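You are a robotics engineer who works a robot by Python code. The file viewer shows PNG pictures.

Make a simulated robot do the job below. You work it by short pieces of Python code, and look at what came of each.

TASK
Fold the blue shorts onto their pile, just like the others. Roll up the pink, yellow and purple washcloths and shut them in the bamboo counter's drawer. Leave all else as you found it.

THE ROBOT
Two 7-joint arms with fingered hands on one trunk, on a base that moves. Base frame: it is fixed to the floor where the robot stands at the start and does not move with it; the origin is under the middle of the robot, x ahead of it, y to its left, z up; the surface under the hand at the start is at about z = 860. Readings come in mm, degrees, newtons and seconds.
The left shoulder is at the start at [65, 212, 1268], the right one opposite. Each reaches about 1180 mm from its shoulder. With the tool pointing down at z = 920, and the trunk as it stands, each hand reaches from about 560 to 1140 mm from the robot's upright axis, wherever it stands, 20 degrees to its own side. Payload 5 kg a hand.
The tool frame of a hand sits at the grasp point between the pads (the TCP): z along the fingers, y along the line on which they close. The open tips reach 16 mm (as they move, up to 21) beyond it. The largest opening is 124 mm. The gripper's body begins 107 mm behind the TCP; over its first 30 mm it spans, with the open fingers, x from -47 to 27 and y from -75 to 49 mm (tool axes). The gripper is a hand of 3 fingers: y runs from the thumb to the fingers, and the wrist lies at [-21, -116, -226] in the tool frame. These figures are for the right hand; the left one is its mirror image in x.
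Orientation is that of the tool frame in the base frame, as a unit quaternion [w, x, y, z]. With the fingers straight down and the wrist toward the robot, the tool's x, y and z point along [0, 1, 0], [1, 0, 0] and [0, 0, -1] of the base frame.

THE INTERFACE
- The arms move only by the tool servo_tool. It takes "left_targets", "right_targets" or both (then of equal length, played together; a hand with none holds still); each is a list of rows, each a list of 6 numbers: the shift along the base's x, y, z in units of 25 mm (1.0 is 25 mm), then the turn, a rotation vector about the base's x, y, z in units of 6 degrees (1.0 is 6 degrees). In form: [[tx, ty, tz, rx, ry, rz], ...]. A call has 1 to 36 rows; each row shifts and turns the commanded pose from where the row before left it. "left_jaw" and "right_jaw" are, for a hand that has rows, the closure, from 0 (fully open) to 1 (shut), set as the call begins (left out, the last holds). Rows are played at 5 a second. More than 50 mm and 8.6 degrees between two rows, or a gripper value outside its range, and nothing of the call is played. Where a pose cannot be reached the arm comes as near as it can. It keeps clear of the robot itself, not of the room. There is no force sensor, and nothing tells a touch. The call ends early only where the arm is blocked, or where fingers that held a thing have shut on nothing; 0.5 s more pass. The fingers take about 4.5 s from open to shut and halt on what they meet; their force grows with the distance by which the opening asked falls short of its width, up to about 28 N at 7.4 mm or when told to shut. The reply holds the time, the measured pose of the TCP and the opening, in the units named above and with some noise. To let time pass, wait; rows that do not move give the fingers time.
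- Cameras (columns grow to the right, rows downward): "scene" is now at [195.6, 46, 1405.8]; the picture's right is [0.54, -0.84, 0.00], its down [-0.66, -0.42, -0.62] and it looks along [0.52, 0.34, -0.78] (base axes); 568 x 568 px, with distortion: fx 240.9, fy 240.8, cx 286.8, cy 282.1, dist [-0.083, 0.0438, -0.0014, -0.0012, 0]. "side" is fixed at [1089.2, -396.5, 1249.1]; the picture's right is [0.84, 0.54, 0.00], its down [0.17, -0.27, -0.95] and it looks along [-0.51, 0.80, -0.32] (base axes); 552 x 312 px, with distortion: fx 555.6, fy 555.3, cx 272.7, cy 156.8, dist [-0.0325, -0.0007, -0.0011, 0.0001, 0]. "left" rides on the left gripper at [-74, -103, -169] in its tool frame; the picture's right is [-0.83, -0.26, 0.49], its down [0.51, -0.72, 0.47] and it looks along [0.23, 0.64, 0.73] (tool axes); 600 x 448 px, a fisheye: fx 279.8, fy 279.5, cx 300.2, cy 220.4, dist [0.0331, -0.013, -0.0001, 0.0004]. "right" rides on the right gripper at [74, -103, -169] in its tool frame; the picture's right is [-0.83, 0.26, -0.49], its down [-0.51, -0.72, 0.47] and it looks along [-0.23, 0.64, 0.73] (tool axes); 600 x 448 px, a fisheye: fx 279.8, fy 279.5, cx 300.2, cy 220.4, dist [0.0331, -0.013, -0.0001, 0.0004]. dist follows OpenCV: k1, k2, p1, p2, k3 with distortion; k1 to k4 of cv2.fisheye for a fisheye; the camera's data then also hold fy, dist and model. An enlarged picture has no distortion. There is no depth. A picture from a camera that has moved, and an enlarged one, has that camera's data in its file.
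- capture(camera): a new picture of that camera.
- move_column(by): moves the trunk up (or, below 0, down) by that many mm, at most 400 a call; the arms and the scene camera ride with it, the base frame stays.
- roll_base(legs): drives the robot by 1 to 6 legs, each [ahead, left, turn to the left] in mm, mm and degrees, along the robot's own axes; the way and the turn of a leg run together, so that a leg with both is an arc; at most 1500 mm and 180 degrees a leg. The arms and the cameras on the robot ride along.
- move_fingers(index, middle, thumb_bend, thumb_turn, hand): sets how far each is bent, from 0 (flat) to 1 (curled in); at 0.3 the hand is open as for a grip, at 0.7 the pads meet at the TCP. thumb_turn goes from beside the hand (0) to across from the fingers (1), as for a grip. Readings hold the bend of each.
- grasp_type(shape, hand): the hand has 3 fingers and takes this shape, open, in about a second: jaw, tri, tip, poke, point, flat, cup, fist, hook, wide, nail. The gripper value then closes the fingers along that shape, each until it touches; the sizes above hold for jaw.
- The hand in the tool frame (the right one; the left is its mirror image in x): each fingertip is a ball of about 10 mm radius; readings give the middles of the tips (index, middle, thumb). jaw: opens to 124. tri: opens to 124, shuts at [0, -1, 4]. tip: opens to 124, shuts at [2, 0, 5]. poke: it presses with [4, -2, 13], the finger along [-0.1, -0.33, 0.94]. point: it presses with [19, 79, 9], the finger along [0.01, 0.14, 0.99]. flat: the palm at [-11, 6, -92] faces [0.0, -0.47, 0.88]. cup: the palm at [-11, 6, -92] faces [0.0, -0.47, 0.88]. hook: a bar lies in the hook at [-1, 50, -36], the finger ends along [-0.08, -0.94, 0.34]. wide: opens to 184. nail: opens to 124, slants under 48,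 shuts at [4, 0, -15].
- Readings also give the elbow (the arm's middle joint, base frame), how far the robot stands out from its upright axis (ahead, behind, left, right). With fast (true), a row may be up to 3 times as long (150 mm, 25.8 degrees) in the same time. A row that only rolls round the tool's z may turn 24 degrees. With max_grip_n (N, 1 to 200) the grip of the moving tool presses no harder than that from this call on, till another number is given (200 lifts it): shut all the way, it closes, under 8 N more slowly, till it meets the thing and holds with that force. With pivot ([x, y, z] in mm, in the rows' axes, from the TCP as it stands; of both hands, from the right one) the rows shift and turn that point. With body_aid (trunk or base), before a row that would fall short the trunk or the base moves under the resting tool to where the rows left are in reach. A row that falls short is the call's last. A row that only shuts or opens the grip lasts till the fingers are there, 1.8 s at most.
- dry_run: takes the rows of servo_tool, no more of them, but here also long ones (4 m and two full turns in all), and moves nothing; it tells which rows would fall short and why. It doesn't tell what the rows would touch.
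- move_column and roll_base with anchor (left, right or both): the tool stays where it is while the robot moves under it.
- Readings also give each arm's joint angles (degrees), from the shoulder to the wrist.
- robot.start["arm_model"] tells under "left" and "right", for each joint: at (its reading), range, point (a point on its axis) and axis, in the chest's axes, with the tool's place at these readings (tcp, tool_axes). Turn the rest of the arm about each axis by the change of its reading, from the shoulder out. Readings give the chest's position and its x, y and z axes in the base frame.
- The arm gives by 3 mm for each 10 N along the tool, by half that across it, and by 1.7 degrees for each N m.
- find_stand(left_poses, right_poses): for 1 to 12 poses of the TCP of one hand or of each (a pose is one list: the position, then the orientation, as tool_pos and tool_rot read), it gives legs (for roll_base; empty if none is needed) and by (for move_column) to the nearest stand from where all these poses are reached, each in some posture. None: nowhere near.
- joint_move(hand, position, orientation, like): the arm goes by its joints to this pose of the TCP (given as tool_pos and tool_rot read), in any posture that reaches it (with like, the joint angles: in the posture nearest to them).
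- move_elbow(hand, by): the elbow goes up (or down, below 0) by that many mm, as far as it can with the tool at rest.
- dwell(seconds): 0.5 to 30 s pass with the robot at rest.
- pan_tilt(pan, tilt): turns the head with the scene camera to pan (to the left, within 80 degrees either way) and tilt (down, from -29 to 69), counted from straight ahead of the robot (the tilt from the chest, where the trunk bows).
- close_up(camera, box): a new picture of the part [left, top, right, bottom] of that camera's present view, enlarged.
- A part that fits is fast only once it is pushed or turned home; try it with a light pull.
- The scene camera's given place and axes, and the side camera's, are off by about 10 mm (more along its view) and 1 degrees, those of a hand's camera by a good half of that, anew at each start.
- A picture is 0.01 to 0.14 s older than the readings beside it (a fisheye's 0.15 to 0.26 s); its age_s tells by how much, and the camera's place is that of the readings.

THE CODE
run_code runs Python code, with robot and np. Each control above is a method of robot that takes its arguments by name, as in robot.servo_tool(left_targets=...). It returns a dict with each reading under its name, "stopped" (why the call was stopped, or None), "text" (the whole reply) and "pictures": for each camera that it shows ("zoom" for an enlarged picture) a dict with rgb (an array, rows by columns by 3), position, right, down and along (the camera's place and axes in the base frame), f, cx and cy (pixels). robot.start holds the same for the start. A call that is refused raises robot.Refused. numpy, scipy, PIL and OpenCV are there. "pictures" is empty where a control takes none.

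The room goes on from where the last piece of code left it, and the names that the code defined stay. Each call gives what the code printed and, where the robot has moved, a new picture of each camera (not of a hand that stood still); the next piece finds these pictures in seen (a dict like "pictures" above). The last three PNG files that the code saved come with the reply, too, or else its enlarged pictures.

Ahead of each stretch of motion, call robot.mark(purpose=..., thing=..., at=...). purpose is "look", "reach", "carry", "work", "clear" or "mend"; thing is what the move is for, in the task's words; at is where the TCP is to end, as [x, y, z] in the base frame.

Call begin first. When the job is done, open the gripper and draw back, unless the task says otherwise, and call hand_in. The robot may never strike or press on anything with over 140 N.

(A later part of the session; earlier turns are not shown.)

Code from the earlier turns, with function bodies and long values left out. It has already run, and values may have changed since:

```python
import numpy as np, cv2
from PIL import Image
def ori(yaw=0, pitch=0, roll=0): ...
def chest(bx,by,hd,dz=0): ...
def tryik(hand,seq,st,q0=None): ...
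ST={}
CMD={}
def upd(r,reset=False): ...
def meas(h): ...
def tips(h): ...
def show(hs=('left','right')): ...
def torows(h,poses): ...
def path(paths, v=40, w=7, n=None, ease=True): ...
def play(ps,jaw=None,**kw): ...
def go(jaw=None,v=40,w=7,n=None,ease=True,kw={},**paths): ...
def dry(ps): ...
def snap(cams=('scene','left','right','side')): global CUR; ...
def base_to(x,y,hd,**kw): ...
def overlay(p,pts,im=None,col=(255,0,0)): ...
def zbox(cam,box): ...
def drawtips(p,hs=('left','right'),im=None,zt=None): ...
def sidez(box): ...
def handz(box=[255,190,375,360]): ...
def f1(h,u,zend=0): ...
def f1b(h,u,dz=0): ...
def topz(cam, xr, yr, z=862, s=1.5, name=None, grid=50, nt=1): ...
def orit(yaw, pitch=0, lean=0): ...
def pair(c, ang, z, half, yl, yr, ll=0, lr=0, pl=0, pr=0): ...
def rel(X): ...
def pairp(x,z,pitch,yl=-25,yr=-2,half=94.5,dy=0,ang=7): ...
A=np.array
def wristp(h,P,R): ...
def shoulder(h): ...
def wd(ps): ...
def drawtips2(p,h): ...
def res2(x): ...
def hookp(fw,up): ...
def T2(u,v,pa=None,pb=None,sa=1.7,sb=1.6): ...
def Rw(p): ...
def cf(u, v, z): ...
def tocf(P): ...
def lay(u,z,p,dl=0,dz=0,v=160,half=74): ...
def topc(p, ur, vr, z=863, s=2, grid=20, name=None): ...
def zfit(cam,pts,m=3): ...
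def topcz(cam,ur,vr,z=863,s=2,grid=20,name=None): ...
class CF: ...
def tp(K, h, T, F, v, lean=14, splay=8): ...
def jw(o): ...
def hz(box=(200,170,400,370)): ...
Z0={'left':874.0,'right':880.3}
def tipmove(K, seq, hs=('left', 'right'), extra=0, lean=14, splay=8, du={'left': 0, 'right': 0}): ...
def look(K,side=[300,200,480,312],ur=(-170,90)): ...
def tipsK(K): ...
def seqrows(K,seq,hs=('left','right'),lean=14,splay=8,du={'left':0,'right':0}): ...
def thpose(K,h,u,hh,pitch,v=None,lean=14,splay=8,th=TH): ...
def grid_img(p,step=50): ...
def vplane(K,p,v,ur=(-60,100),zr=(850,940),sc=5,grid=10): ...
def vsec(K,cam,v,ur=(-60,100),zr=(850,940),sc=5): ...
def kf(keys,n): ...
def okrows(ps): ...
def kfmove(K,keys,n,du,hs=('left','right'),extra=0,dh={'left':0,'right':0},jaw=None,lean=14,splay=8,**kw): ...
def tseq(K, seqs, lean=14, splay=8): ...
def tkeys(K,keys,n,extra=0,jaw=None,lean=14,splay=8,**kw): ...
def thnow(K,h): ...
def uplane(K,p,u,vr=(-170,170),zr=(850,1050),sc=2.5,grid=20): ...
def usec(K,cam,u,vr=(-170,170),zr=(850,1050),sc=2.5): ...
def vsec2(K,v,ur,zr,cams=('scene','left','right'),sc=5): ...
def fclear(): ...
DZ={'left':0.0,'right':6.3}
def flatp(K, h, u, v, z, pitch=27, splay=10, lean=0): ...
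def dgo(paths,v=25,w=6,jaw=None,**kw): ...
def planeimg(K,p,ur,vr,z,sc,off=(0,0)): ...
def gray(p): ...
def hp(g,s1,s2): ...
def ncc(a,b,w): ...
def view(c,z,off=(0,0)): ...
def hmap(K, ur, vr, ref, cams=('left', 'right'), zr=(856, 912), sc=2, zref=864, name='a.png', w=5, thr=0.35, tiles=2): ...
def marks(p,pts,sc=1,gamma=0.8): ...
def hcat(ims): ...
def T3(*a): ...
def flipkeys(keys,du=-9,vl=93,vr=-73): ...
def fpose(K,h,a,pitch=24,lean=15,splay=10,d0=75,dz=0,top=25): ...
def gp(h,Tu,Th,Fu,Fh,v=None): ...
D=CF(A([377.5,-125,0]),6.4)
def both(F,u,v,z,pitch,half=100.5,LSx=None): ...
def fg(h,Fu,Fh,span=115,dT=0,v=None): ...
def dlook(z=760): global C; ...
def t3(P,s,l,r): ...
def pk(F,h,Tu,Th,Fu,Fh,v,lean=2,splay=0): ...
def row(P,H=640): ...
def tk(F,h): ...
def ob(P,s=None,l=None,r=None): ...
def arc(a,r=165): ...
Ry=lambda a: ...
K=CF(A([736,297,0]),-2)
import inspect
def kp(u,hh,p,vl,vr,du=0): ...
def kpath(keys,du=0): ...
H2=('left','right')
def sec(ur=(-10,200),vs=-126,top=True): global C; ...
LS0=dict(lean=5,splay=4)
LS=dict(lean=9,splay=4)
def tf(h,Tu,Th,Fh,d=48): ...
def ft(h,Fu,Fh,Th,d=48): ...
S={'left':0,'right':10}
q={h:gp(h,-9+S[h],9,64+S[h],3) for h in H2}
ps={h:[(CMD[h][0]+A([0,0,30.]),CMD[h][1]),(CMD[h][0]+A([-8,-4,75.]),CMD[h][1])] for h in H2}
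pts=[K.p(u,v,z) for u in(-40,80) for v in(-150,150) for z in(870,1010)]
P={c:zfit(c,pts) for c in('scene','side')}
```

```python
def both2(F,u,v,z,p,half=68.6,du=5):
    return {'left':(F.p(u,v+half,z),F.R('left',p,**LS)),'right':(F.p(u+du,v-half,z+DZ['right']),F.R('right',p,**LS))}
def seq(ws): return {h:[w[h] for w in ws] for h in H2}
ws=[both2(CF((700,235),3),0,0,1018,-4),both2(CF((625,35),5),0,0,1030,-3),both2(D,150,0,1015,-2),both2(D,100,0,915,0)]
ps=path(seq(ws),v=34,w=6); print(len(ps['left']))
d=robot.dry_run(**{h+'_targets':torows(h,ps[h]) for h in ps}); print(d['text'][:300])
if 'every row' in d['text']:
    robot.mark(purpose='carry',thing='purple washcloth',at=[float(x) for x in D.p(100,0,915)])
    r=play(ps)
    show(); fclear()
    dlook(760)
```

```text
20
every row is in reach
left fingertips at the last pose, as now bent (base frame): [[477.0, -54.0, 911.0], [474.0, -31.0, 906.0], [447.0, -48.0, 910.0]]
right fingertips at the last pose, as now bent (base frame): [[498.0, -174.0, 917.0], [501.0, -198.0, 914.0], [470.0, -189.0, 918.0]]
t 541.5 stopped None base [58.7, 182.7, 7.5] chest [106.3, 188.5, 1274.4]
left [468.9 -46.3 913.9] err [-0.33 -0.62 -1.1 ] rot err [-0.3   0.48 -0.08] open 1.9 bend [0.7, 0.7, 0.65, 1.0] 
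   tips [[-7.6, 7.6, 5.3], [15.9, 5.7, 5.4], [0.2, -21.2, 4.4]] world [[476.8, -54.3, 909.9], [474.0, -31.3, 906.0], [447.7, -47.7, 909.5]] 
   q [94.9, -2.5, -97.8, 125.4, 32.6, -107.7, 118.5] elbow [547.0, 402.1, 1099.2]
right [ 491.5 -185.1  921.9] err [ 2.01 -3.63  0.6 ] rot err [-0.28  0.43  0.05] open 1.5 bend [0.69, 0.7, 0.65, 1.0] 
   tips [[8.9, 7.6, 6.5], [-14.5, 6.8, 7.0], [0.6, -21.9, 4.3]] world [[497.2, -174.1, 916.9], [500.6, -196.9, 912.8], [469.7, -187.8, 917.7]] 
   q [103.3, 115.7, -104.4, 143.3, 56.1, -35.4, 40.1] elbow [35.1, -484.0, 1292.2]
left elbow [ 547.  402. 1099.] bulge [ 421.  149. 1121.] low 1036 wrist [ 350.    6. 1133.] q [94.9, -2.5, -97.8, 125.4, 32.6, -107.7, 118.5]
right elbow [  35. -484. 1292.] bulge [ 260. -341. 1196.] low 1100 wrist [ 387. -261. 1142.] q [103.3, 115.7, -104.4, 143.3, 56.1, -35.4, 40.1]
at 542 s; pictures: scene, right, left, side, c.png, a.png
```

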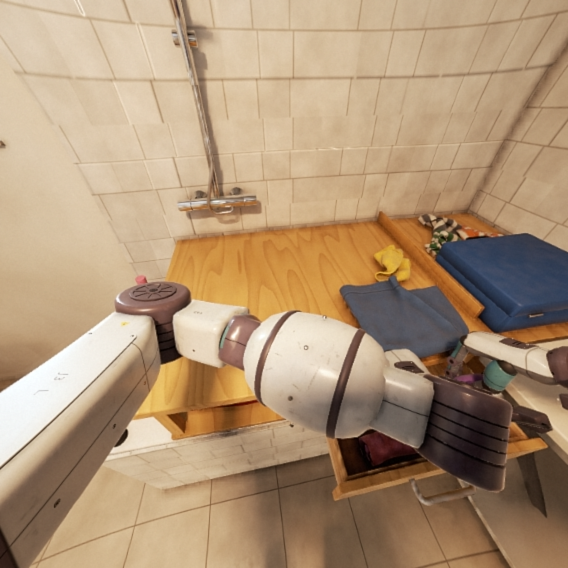

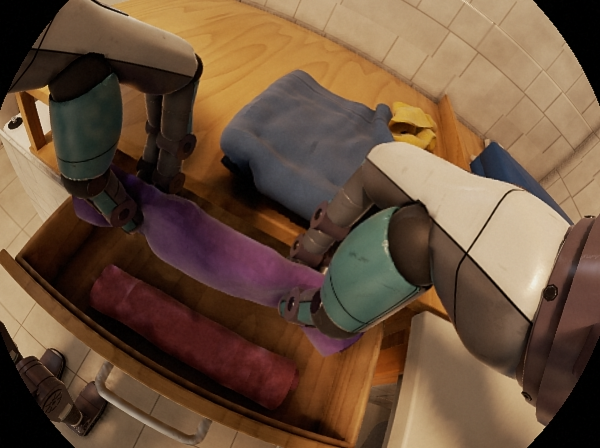

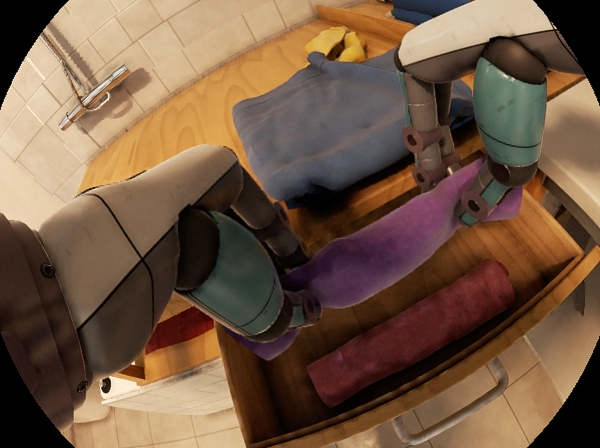

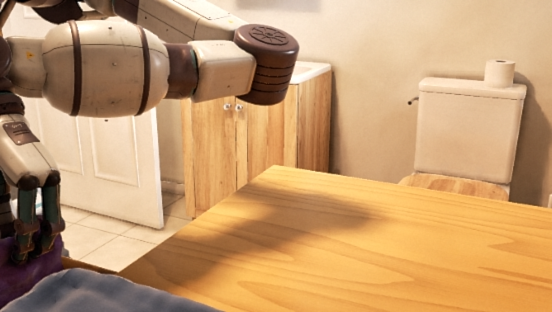

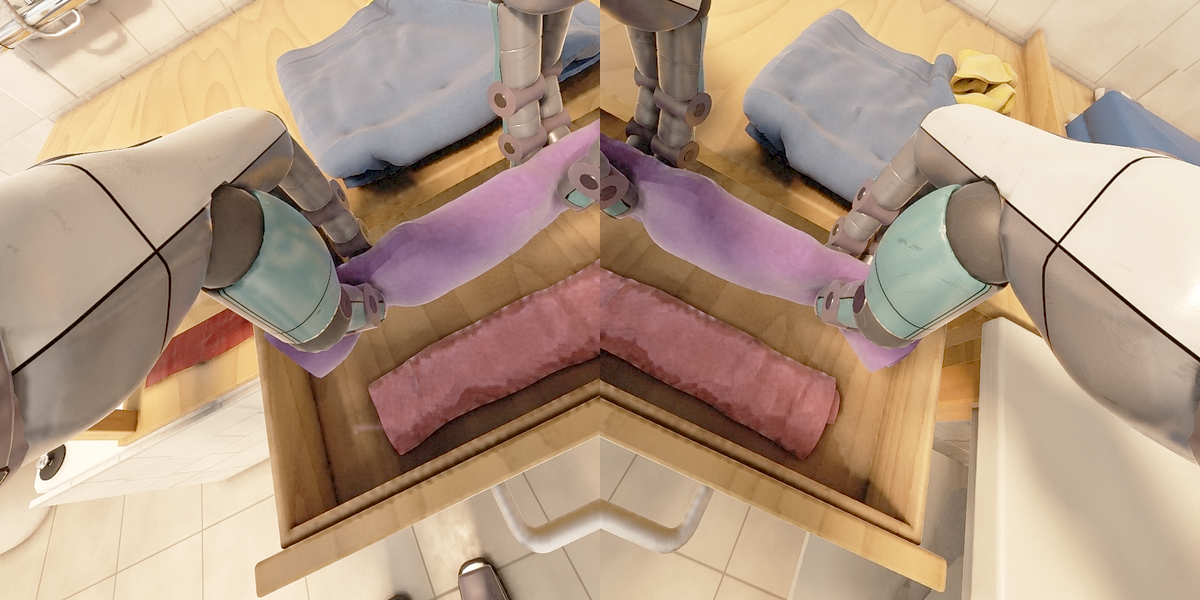

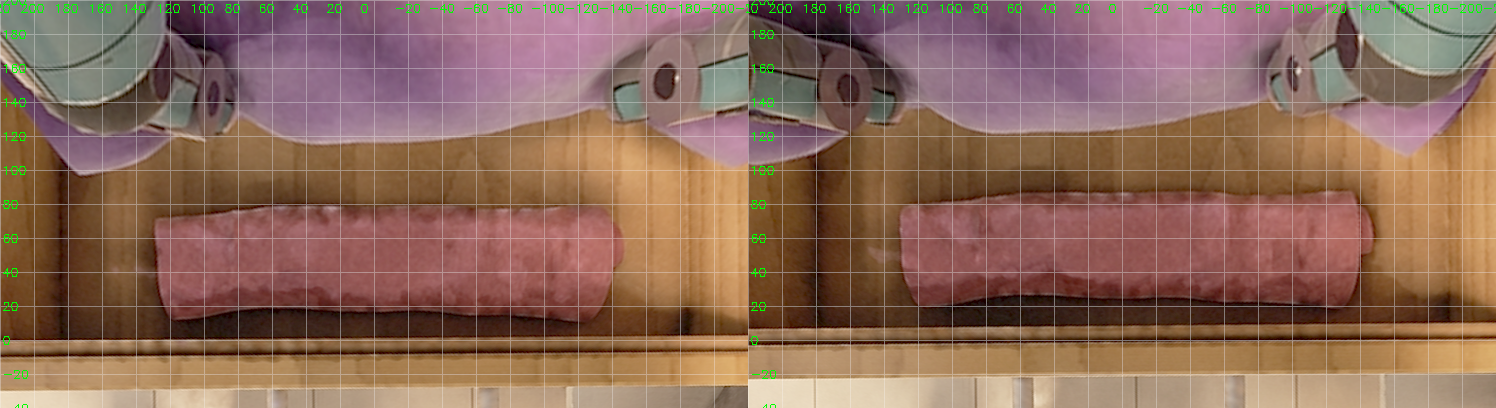

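```python
ims=[np.hstack([D.top(c,ur=(100,260),vr=(-200,200),z=z,sc=2.0) for c in('left','right')]) for z in(860,835)]
Image.fromarray((255*(np.vstack(ims)/255.)**0.55).astype(np.uint8)).save('a.png')
ws=[both2(D,97,0,830,0),both2(D,101,0,806,1),both2(D,113,0,788,8),both2(D,122,0,773,17)]
ps=path(seq(ws),v=16,w=5); print(len(ps['left']))
d=robot.dry_run(**{h+'_targets':torows(h,ps[h]) for h in ps}); print(d['text'][:600])
```

```text
12
every row is in reach
left fingertips at the last pose, as now bent (base frame): [[500.0, -52.0, 771.0], [498.0, -28.0, 766.0], [472.0, -45.0, 762.0]]
right fingertips at the last pose, as now bent (base frame): [[520.0, -172.0, 778.0], [525.0, -195.0, 774.0], [493.0, -185.0, 770.0]]
at 542 s; pictures: scene, side, a.png
```

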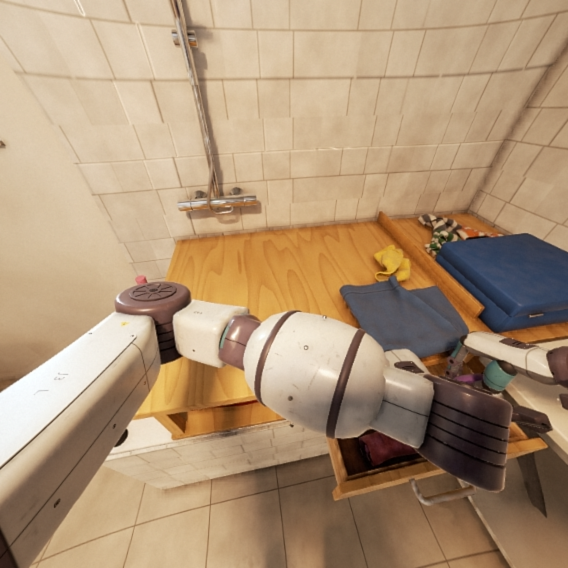

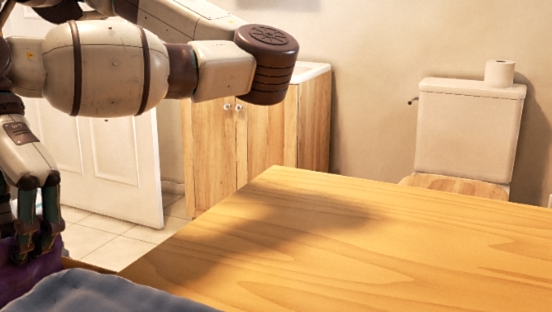

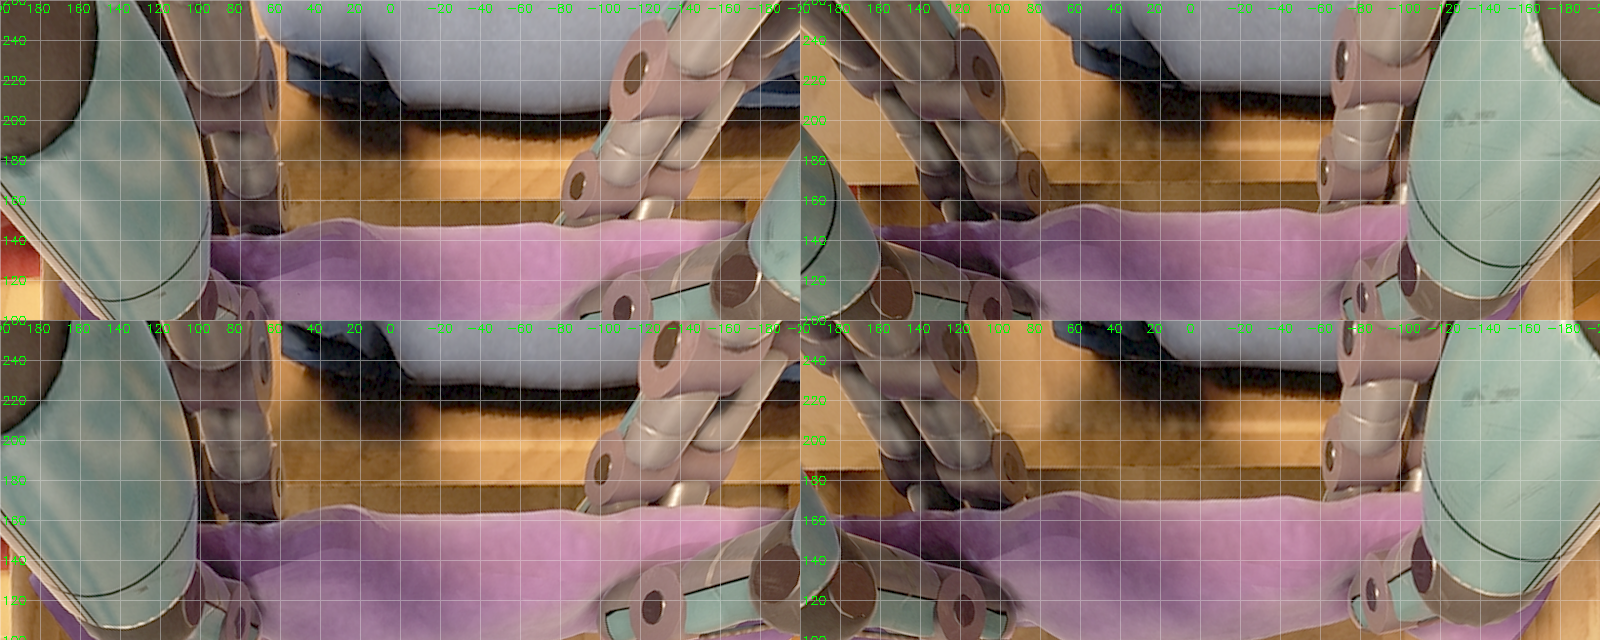

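```python
robot.mark(purpose='carry',thing='purple washcloth',at=[float(x) for x in D.p(122,0,775)])
ws=[both2(D,96,0,830,0,du=6),both2(D,100,0,808,1,du=6),both2(D,112,0,790,7,du=6),both2(D,121,0,777,15,du=6)]
r=dgo(seq(ws),v=15,w=4)
def tipsD():
    for h in H2: print(h,'err',np.round(meas(h)[0]-CMD[h][0],1),'open',ST[h+'_opening'],np.round(D.inv(tips(h)),1).tolist())
tipsD(); fclear(); dlook(760)
```

```text
left err [-0.5  0.1 -1.5] open 1.5 [[129.4, 59.8, 772.7], [130.6, 82.9, 769.3], [101.2, 69.7, 765.7]]
right err [ 2.2 -4.1  0.7] open 1.5 [[138.0, -61.3, 781.4], [138.6, -85.7, 777.3], [108.8, -72.9, 774.8]]
left elbow [ 499.  405. 1005.] bulge [383. 148. 975.] low 890 wrist [318.   3. 958.] q [83.1, -1.7, -112.9, 115.9, 2.4, -105.3, 116.4]
right elbow [  65. -488. 1214.] bulge [ 251. -344. 1056.] low 945 wrist [ 356. -263.  968.] q [123.6, 110.7, -146.7, 132.5, -14.8, -20.8, 88.0]
at 546 s; pictures: scene, right, left, side, c.png, a.png
```

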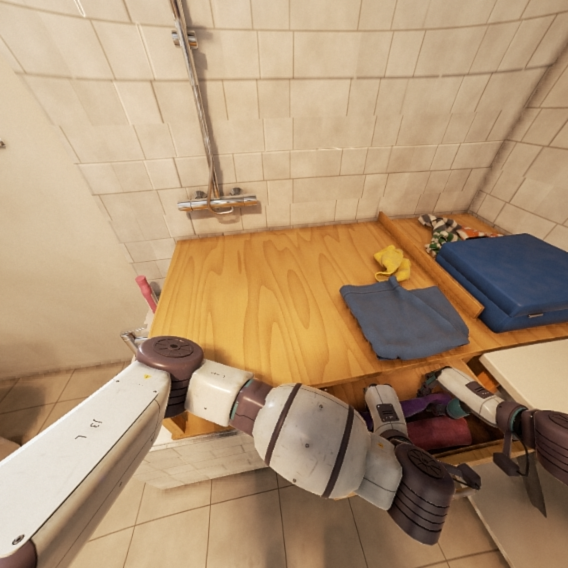

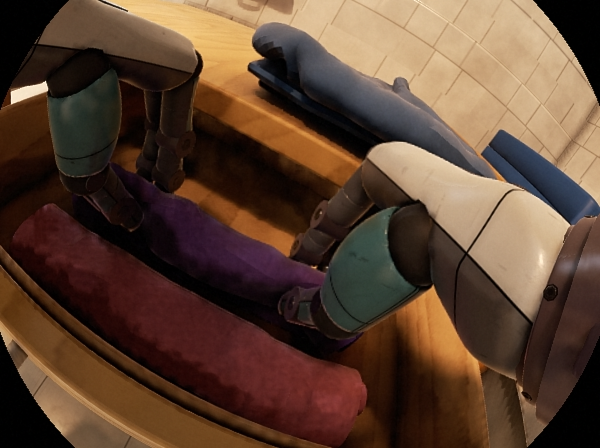

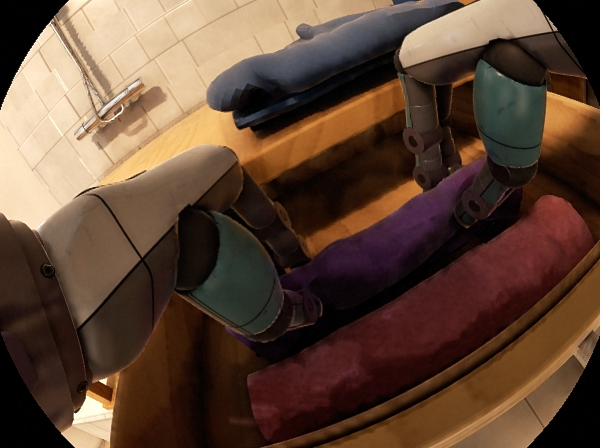

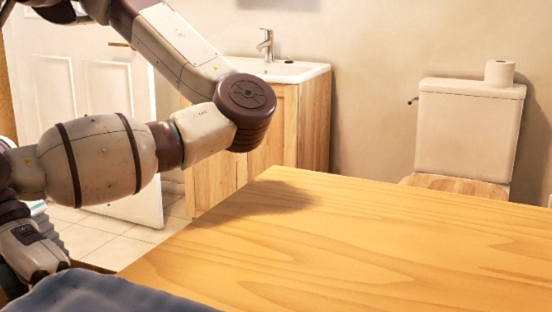

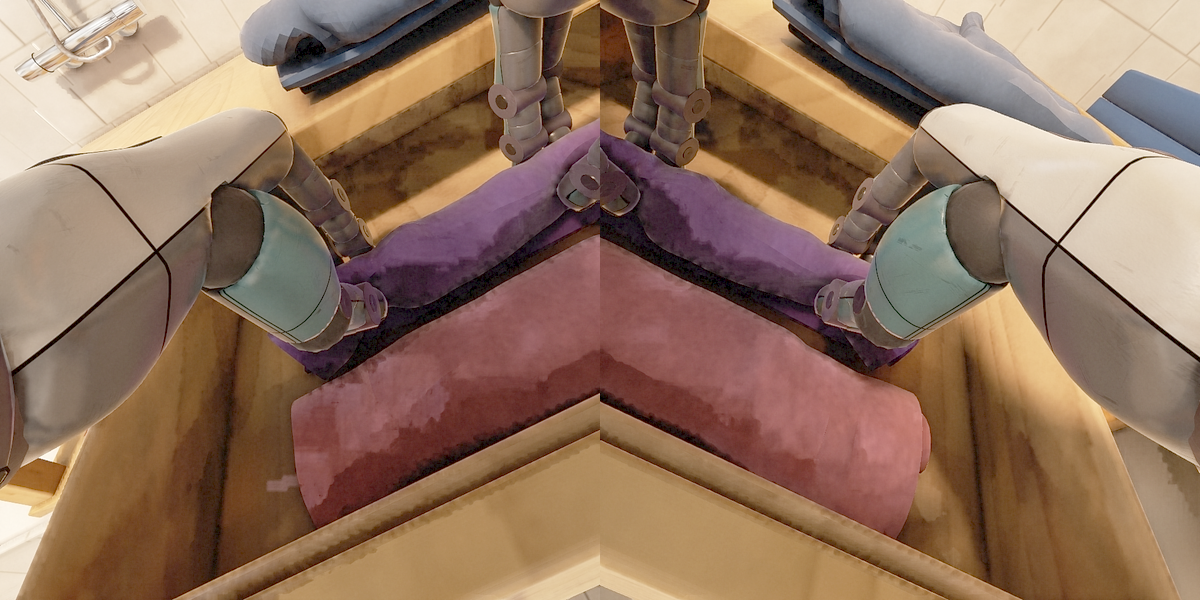

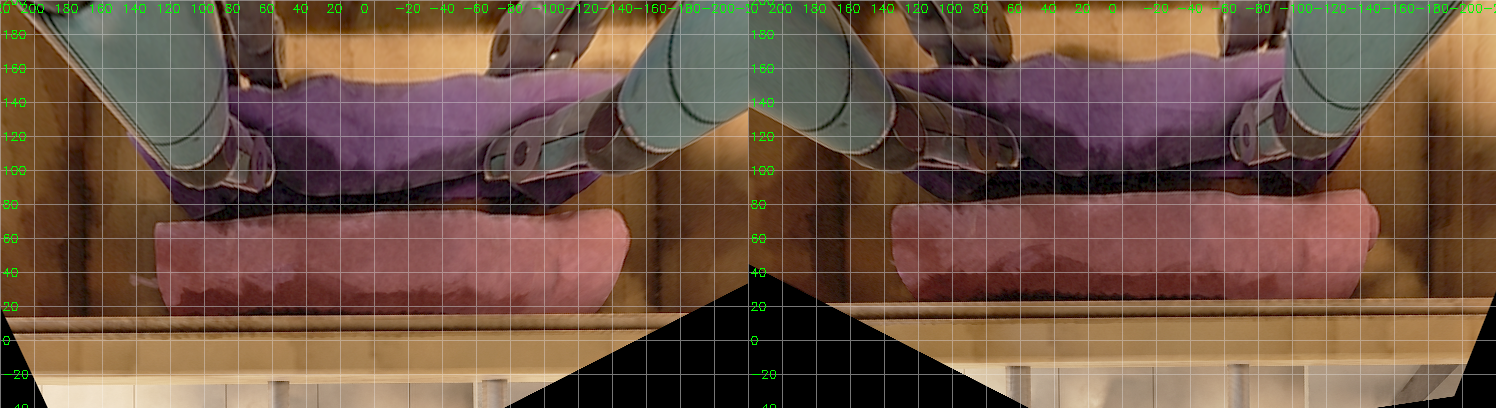

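```python
robot.mark(purpose='clear',thing='purple washcloth',at=[float(x) for x in D.p(103,0,778)])
ws=[both2(D,115,0,774,14,du=6),both2(D,108,0,775,9,du=6),both2(D,103,0,778,4,du=6)]
ps=path(seq(ws),n=9,ease=False)
d=robot.dry_run(**{h+'_targets':torows(h,ps[h]) for h in ps}); assert 'every row' in d['text'],d['text']
r=play(ps,jaw={h:jw(50) for h in H2},max_grip_n=200)
tipsD(); fclear(); dlook(760)
```

```text
left err [-0.5 -0.2 -0.5] open 49.8 [[137.2, 56.6, 776.4], [138.8, 81.2, 772.8], [66.7, 70.2, 772.4]]
right err [ 2.4 -3.5  0.6] open 50.2 [[146.0, -61.1, 784.3], [147.9, -84.7, 780.4], [74.9, -74.4, 778.6]]
left elbow [479. 425. 976.] bulge [389. 156. 984.] low 899 wrist [338.   5. 989.] q [78.6, 1.2, -104.7, 117.4, 9.5, -102.7, 110.8]
right elbow [ 123. -498. 1272.] bulge [ 284. -347. 1095.] low 979 wrist [ 375. -261.  996.] q [98.2, 104.1, -122.7, 134.0, 3.3, -23.6, 82.3]
at 548 s; pictures: scene, right, left, side, c.png, a.png
```

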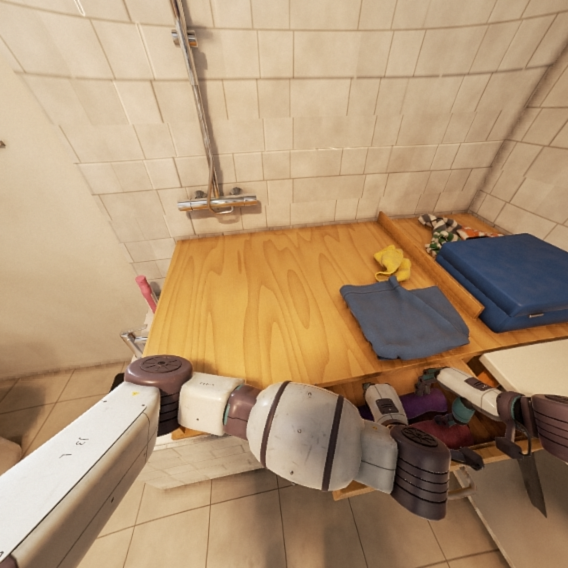

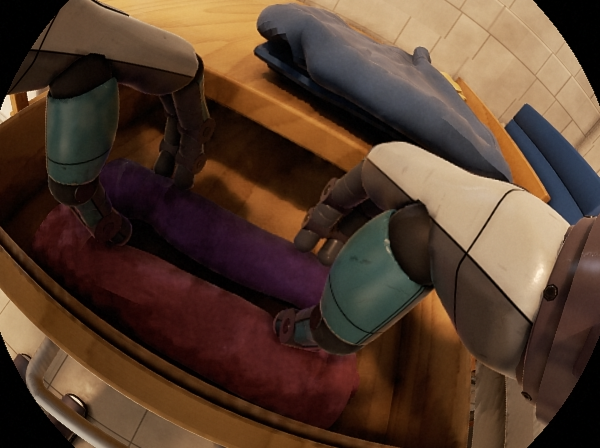

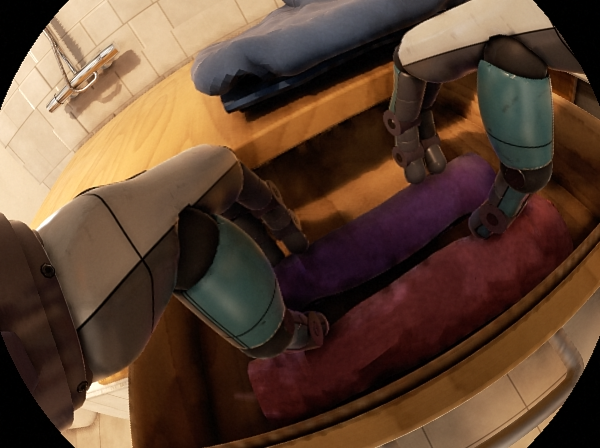

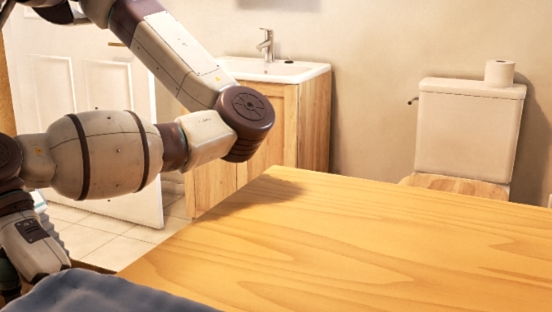

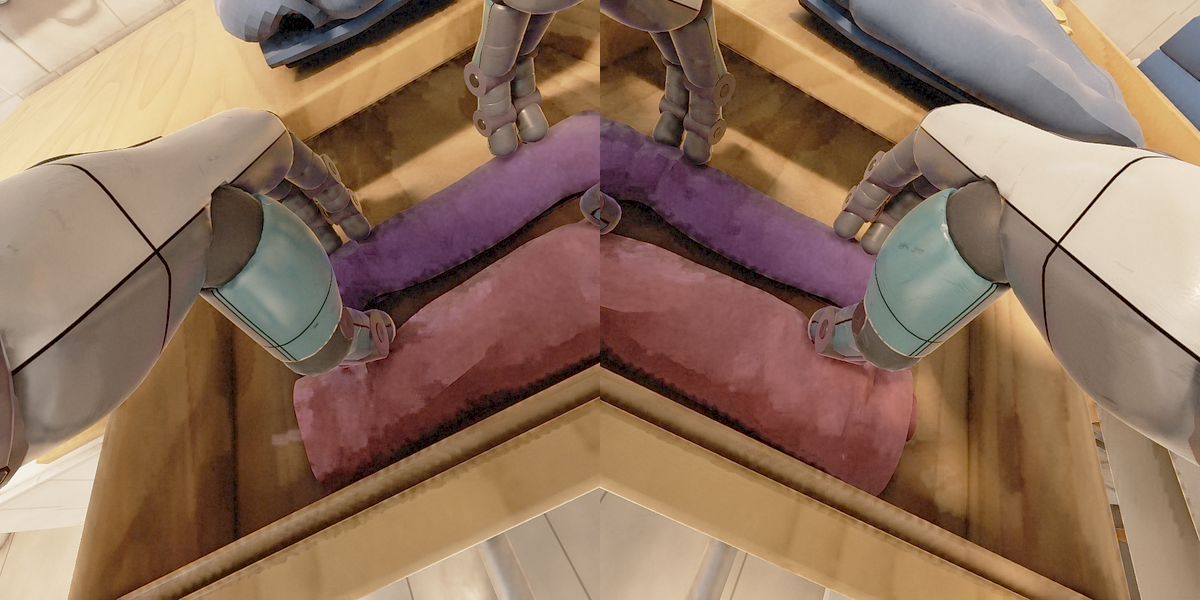

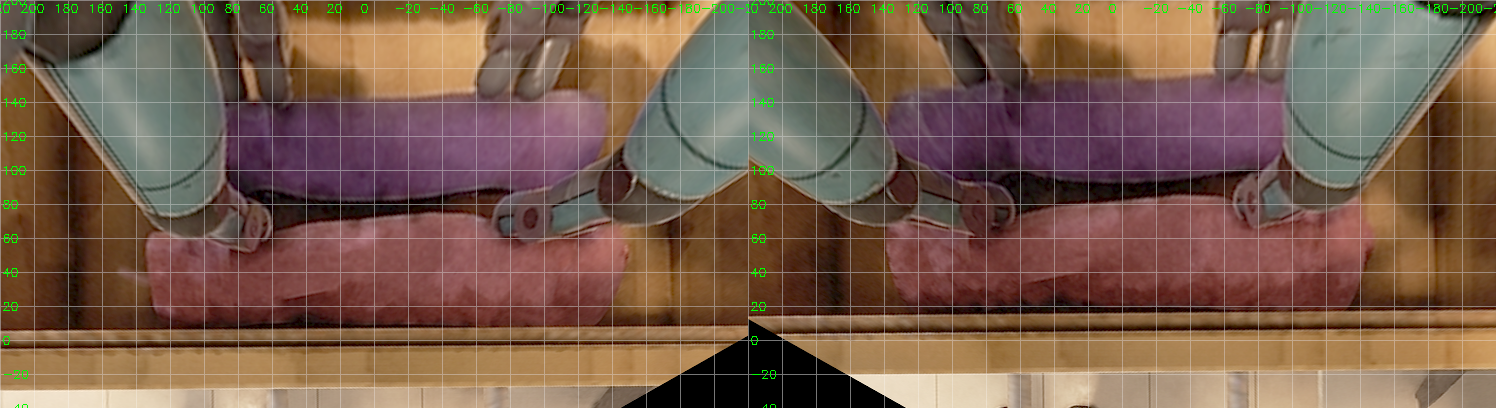

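```python
robot.mark(purpose='clear',thing='purple washcloth',at=[float(x) for x in D.p(85,0,900)])
ws=[both2(D,95,0,785,0,du=6),both2(D,86,0,797,-2,du=6),both2(D,83,0,825,-2,du=6),both2(D,85,0,900,0,du=6)]
ps=path(seq(ws[:2]),v=7,ease=False)
c0=dict(CMD)
for h in H2: CMD[h]=ps[h][-1]
ps2=path(seq(ws[2:]),v=22)
CMD.update(c0)
ps={h:ps[h]+ps2[h] for h in H2}
d=robot.dry_run(**{h+'_targets':torows(h,ps[h]) for h in ps}); assert 'every row' in d['text'],d['text']
r=play(ps)
tipsD(); fclear(); dlook(762)
```

```text
left err [-0.9 -0.3 -0.6] open 49.8 [[118.7, 56.5, 896.0], [120.0, 81.1, 892.4], [48.0, 70.1, 896.6]]
right err [ 2.4 -4.   1.2] open 50.2 [[127.7, -61.5, 904.3], [129.5, -85.1, 900.3], [56.4, -75.0, 903.8]]
left elbow [ 503.  399. 1009.] bulge [ 394.  146. 1079.] low 994 wrist [ 333.    3. 1118.] q [82.5, -2.1, -93.7, 125.6, 21.6, -114.1, 108.5]
right elbow [  67. -482. 1360.] bulge [ 263. -341. 1211.] low 1102 wrist [ 373. -262. 1128.] q [81.0, 115.1, -91.8, 143.6, 43.1, -25.9, 54.4]
at 550 s; pictures: scene, right, left, side, c.png, a.png
```

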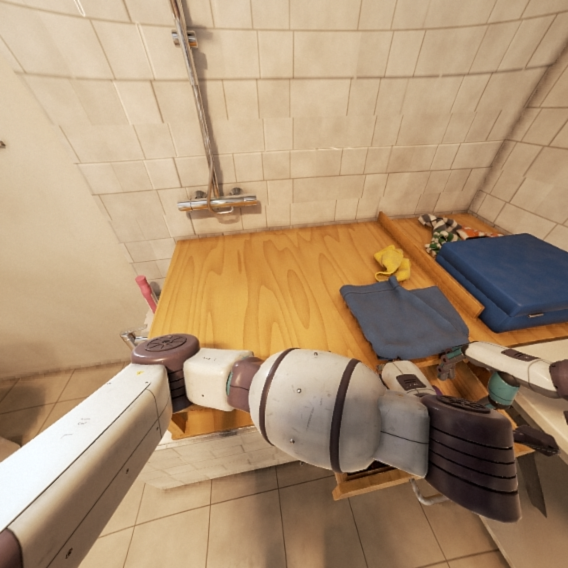

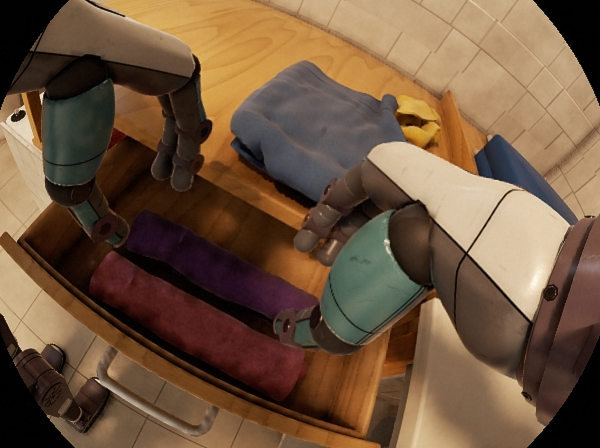

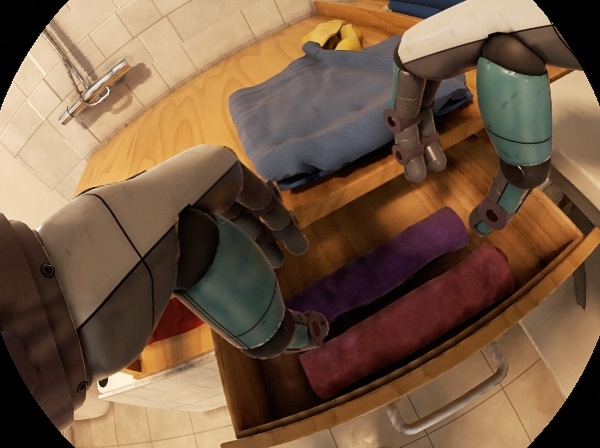

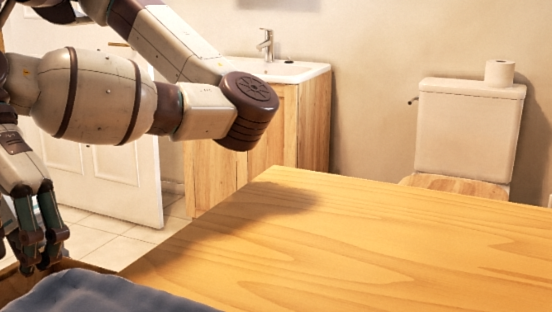

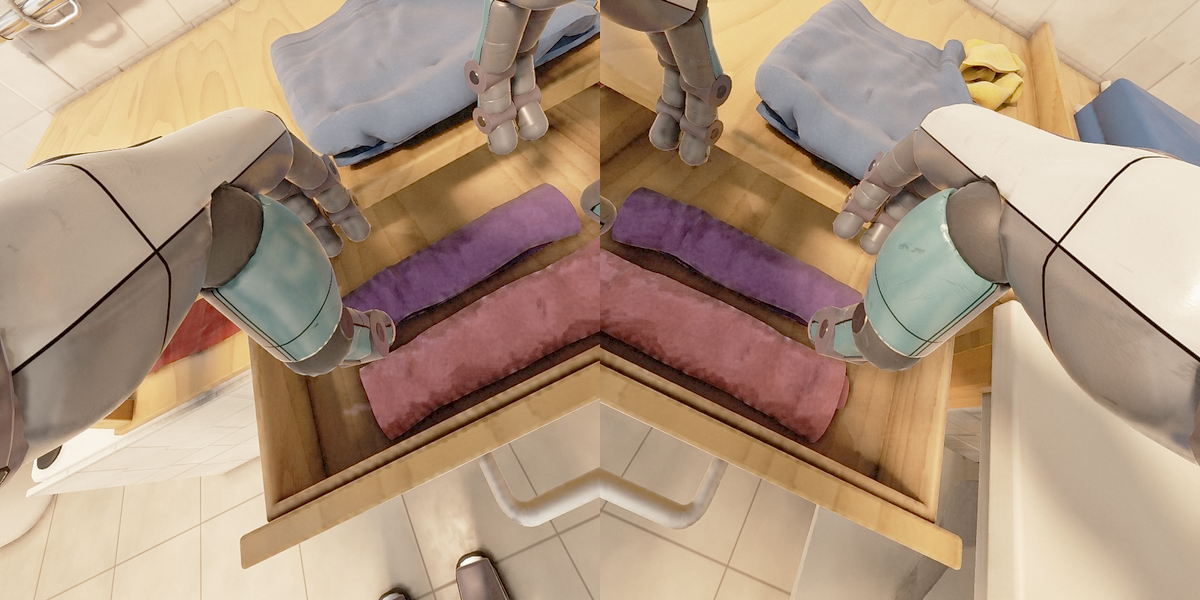

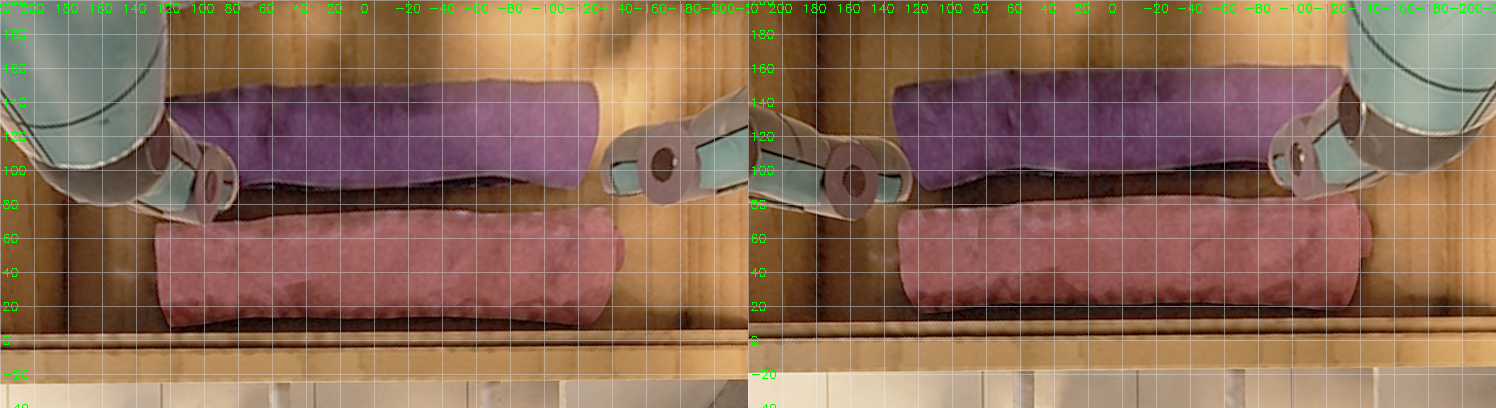

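```python
C=snap()
pts=[[x,y,z] for x in(840,1090) for y in(-110,-340) for z in(860,940)]
P={c:zfit(c,pts) for c in('scene','left','right')}
Image.fromarray(row(P,560)).save('a.png')
print({c:(P[c]['rgb'].shape,np.round(P[c]['position'])) for c in P})
show()
```

```text
{'scene': ((568, 568, 3), array([ 276.,  193., 1418.])), 'left': ((600, 600, 3), array([ 351.,  -99., 1081.])), 'right': ((600, 600, 3), array([ 369., -159., 1086.]))}
t 550.5 stopped None base [58.7, 182.7, 7.5] chest [106.3, 188.5, 1274.3]
left [453.4 -47.7 899.4] err [-0.92 -0.35 -0.6 ] rot err [-0.13  0.17  0.11] open 49.8 bend [0.54, 0.54, 0.54, 1.0] 
   tips [[-8.8, 35.3, 5.1], [16.1, 35.0, 4.8], [-0.3, -36.1, 2.6]] world [[489.1, -55.6, 896.0], [487.7, -31.0, 892.4], [417.4, -50.0, 896.6]] 
   q [82.5, -2.1, -93.7, 125.6, 21.6, -114.1, 108.5] elbow [503.0, 398.9, 1009.0]
right [ 478.  -187.   907.5] err [ 2.42 -3.97  1.2 ] rot err [-0.44  0.41  0.22] open 50.2 bend [0.54, 0.54, 0.55, 1.0] 
   tips [[8.2, 35.5, 4.6], [-15.8, 35.5, 5.0], [-0.1, -36.6, 3.6]] world [[511.3, -171.8, 904.3], [515.6, -195.1, 900.3], [441.9, -193.3, 903.8]] 
   q [81.0, 115.1, -91.8, 143.6, 43.1, -25.9, 54.4] elbow [66.9, -481.9, 1360.0]
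at 550 s; pictures: a.png
```

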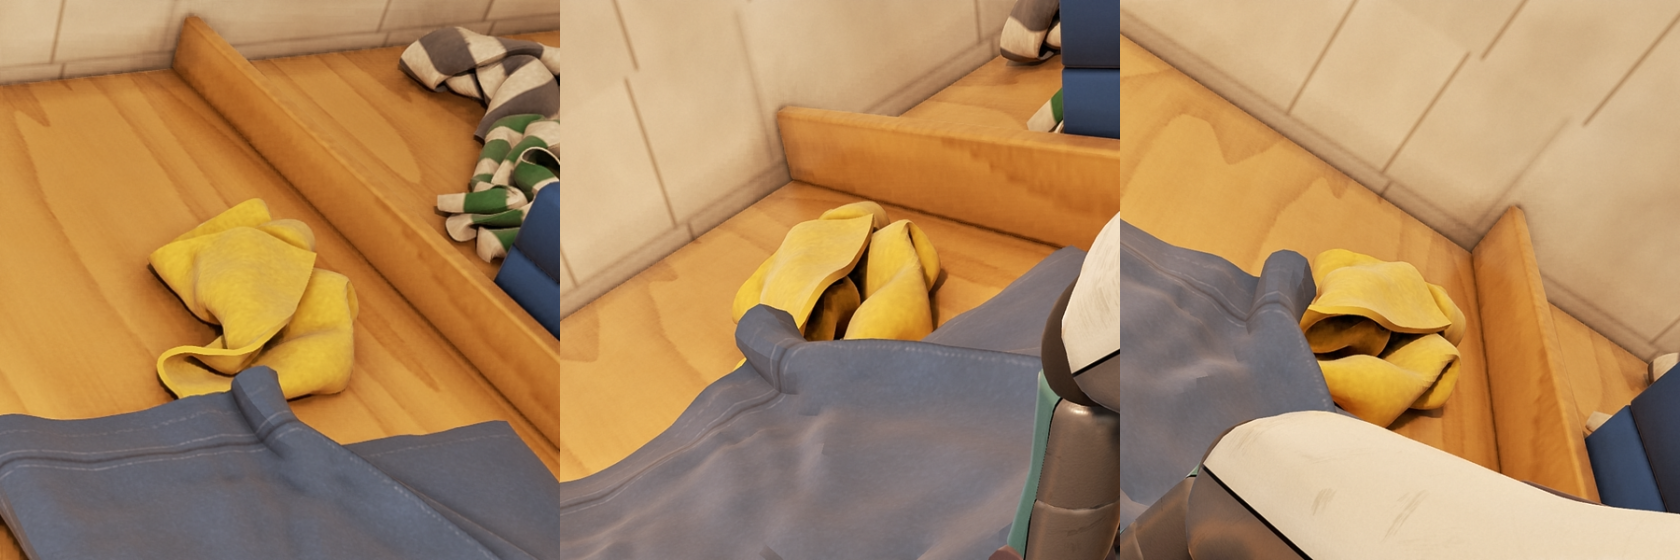

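```python
print(t3(P,(316,254),(872,214),(1450,327)))
pts=[[x,y,z] for x in(900,1040) for y in(-180,-310) for z in(865,920)]
P={c:zfit(c,pts) for c in('scene','left','right')}
Image.fromarray(row(P,560)).save('a.png')
print({c:(P[c]['rgb'].shape) for c in P})
W0=CF((0,0),0)
Image.fromarray(np.hstack([W0.top(c,ur=(820,1100),vr=(-380,-100),z=895,sc=2.2) for c in('scene','left')])).save('b.png')
```

```text
(array([ 974., -279.,  904.]), array([2. , 2.2, 2.5]))
{'scene': (568, 568, 3), 'left': (600, 600, 3), 'right': (600, 600, 3)}
at 550 s; pictures: a.png, b.png
```

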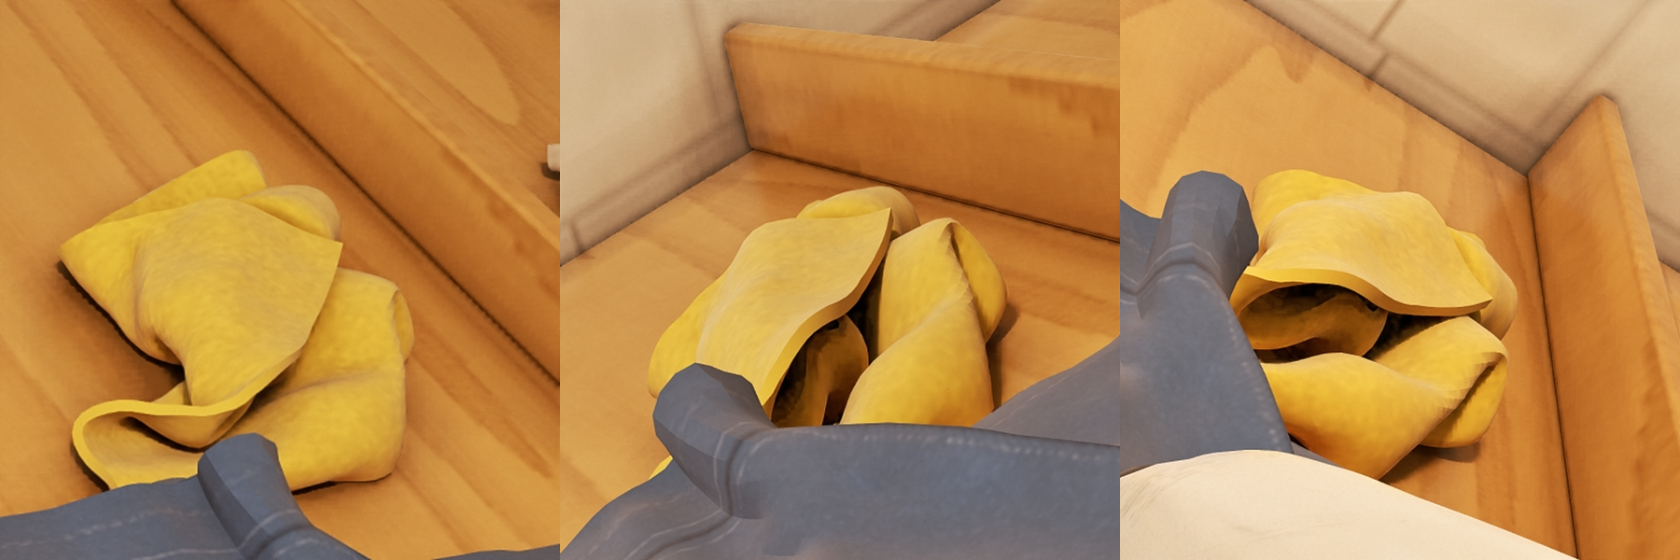

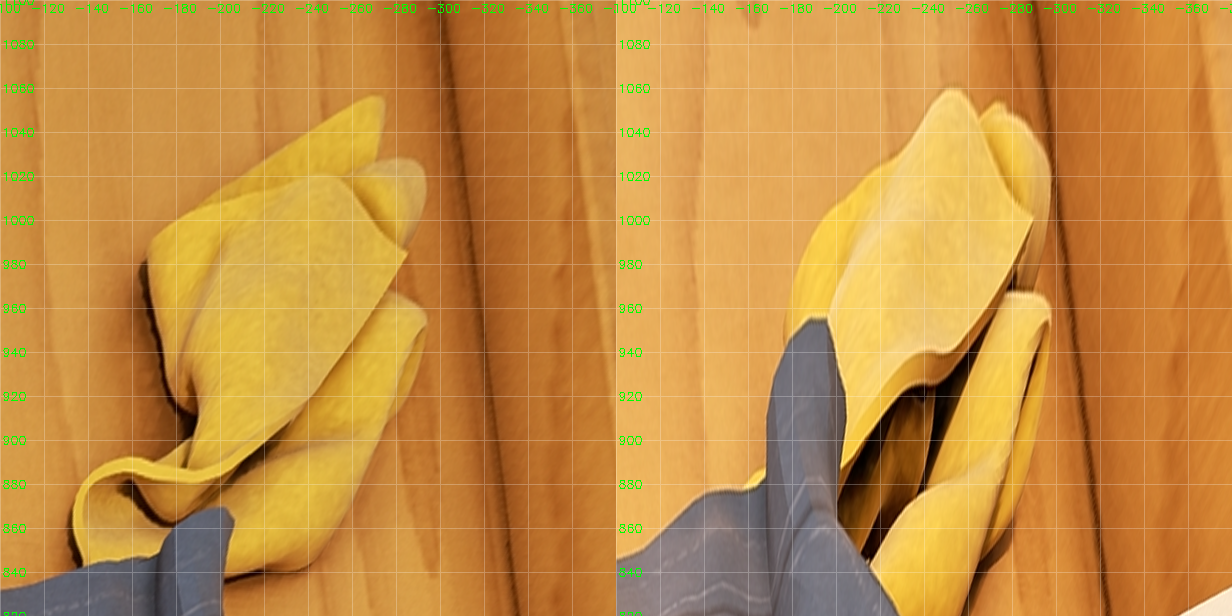

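```python
LS=dict(LS0)
Rr=ori(62,14,0)
pr=[(D.p(120,-75,1000),D.R('right',4,**LS)),(A([700,-235,1035.]),ori(28,10,0)),(A([880,-275,1015.]),ori(55,14,0)),(A([950,-283,985.]),Rr)]
pl=[(D.p(115,85,985),D.R('left',2,**LS)),(A([590,130,1015.]),ori(0,8,-3)),(A([690,310,1015.]),ori(-15,14,-5)),(A([735,390,1005.]),ori(-25,18,-5))]
ps=path({'left':pl,'right':pr},v=38,w=6); print(len(ps['left']))
d=robot.dry_run(**{h+'_targets':torows(h,ps[h]) for h in ps}); print(d['text'][:500])
if 'every row' in d['text']:
    robot.mark(purpose='reach',thing='yellow washcloth',at=[950,-283,985])
    r=play(ps,jaw={'right':jw(30),'left':jw(30)})
    show(); fclear()
    C=snap()
    pts=[[x,y,z] for x in(910,1040) for y in(-200,-310) for z in(865,920)]
    P={c:zfit(c,pts) for c in('scene','left','right')}
    Image.fromarray(row(P,560)).save('a.png')
```

```text
18
right hand would fall short: row 1, 2, 3 (row 1: joint 4 at its end (1 is at the shoulder); short by 6.0 mm and 0.0 degrees; another posture of the arm reaches the last pose; with body_aid the robot looks for a place from which the rows are in reach)
left fingertips at the last pose, as now bent (base frame): [[762.0, 366.0, 1011.0], [773.0, 389.0, 1009.0], [704.0, 403.0, 990.0]]
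right fingertips at the last pose, as now bent (base frame): [[962.0, -252.0, 989.0], [983.0, -264.0, 989.0], [936.0,
at 550 s; pictures: scene, side
```

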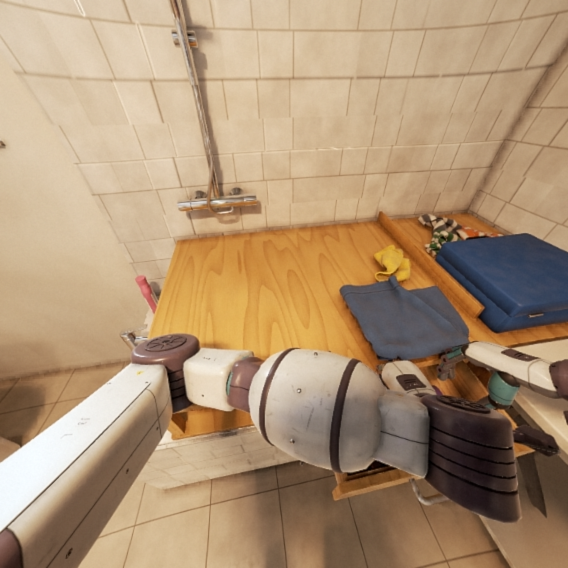

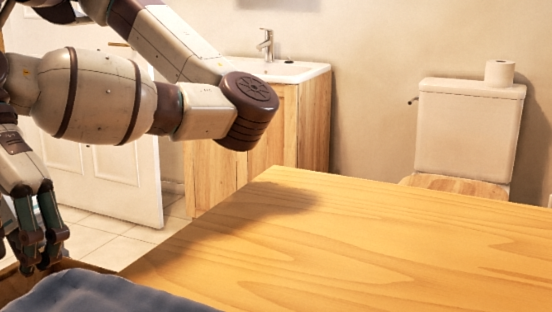

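```python
pr=[(D.p(135,-80,965),D.R('right',-2,**LS)),(A([700,-235,1025.]),ori(26,6,2)),(A([880,-275,1015.]),ori(55,13,0)),(A([950,-283,985.]),Rr)]
pl=[(D.p(120,85,965),D.R('left',0,**LS)),(A([590,130,1010.]),ori(0,8,-3)),(A([690,310,1015.]),ori(-15,14,-5)),(A([735,390,1005.]),ori(-25,18,-5))]
ps=path({'left':pl,'right':pr},v=38,w=6); print(len(ps['left']))
d=robot.dry_run(**{h+'_targets':torows(h,ps[h]) for h in ps}); print(d['text'][:500])
if 'every row' in d['text']:
    robot.mark(purpose='reach',thing='yellow washcloth',at=[950,-283,985])
    r=play(ps,jaw={'right':jw(30),'left':jw(30)})
    show(); fclear()
    C=snap()
    pts=[[x,y,z] for x in(910,1040) for y in(-200,-310) for z in(865,920)]
    P={c:zfit(c,pts) for c in('scene','left','right')}
    Image.fromarray(row(P,560)).save('a.png')
```

```text
17
every row is in reach
left fingertips at the last pose, as now bent (base frame): [[762.0, 367.0, 1011.0], [773.0, 389.0, 1009.0], [704.0, 404.0, 991.0]]
right fingertips at the last pose, as now bent (base frame): [[962.0, -252.0, 989.0], [983.0, -263.0, 989.0], [936.0, -317.0, 973.0]]
t 554.5 stopped None base [58.6, 182.7, 7.5] chest [106.0, 188.5, 1274.2]
left [ 734.6  389.8 1004.6] err [-0.4 -0.2 -0.4] rot err [-0.22  0.36 -0.02] open 30.4 bend [0.61, 0.6, 0.6, 1.0] 
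   tips [[-7.8, 24.2, 5.1], [16.3, 25.0, 4.5], [-0.5, -25.9, 2.8]] world [[753.2, 372.1, 1007.8], [764.5, 393.3, 1006.5], [712.7, 399.1, 994.1]] 
   q [115.5, 61.2, -102.2, 121.8, 46.9, -33.0, 52.8] elbow [306.1, 833.1, 1261.0]
right [ 951.9 -287.8  985.8] err [ 1.9 -4.8  0.8] rot err [-0.44 -0.19 -0.01] open 30.8 bend [0.6, 0.6, 0.6, 1.0] 
   tips [[8.6, 25.7, 5.1], [-16.5, 24.9, 5.3], [-0.4, -26.6, 2.8]] world [[956.6, -260.6, 986.9], [978.4, -273.1, 986.7], [940.5, -310.2, 976.8]] 
   q [89.4, 58.9, -54.1, 52.0, 118.9, -73.4, -72.5] elbow [453.9, -378.0, 1168.0]
left elbow [ 306.  833. 1261.] bulge [ 488.  622. 1210.] low 1125 wrist [ 590.  503. 1182.] q [115.5, 61.2, -102.2, 121.8, 46.9, -33.0, 52.8]
right elbow [ 454. -378. 1168.] bulge [ 734. -420. 1174.] low 1089 wrist [ 891. -444. 1178.] q [89.4, 58.9, -54.1, 52.0, 118.9, -73.4, -72.5]
at 555 s; pictures: scene, right, left, side, a.png
```

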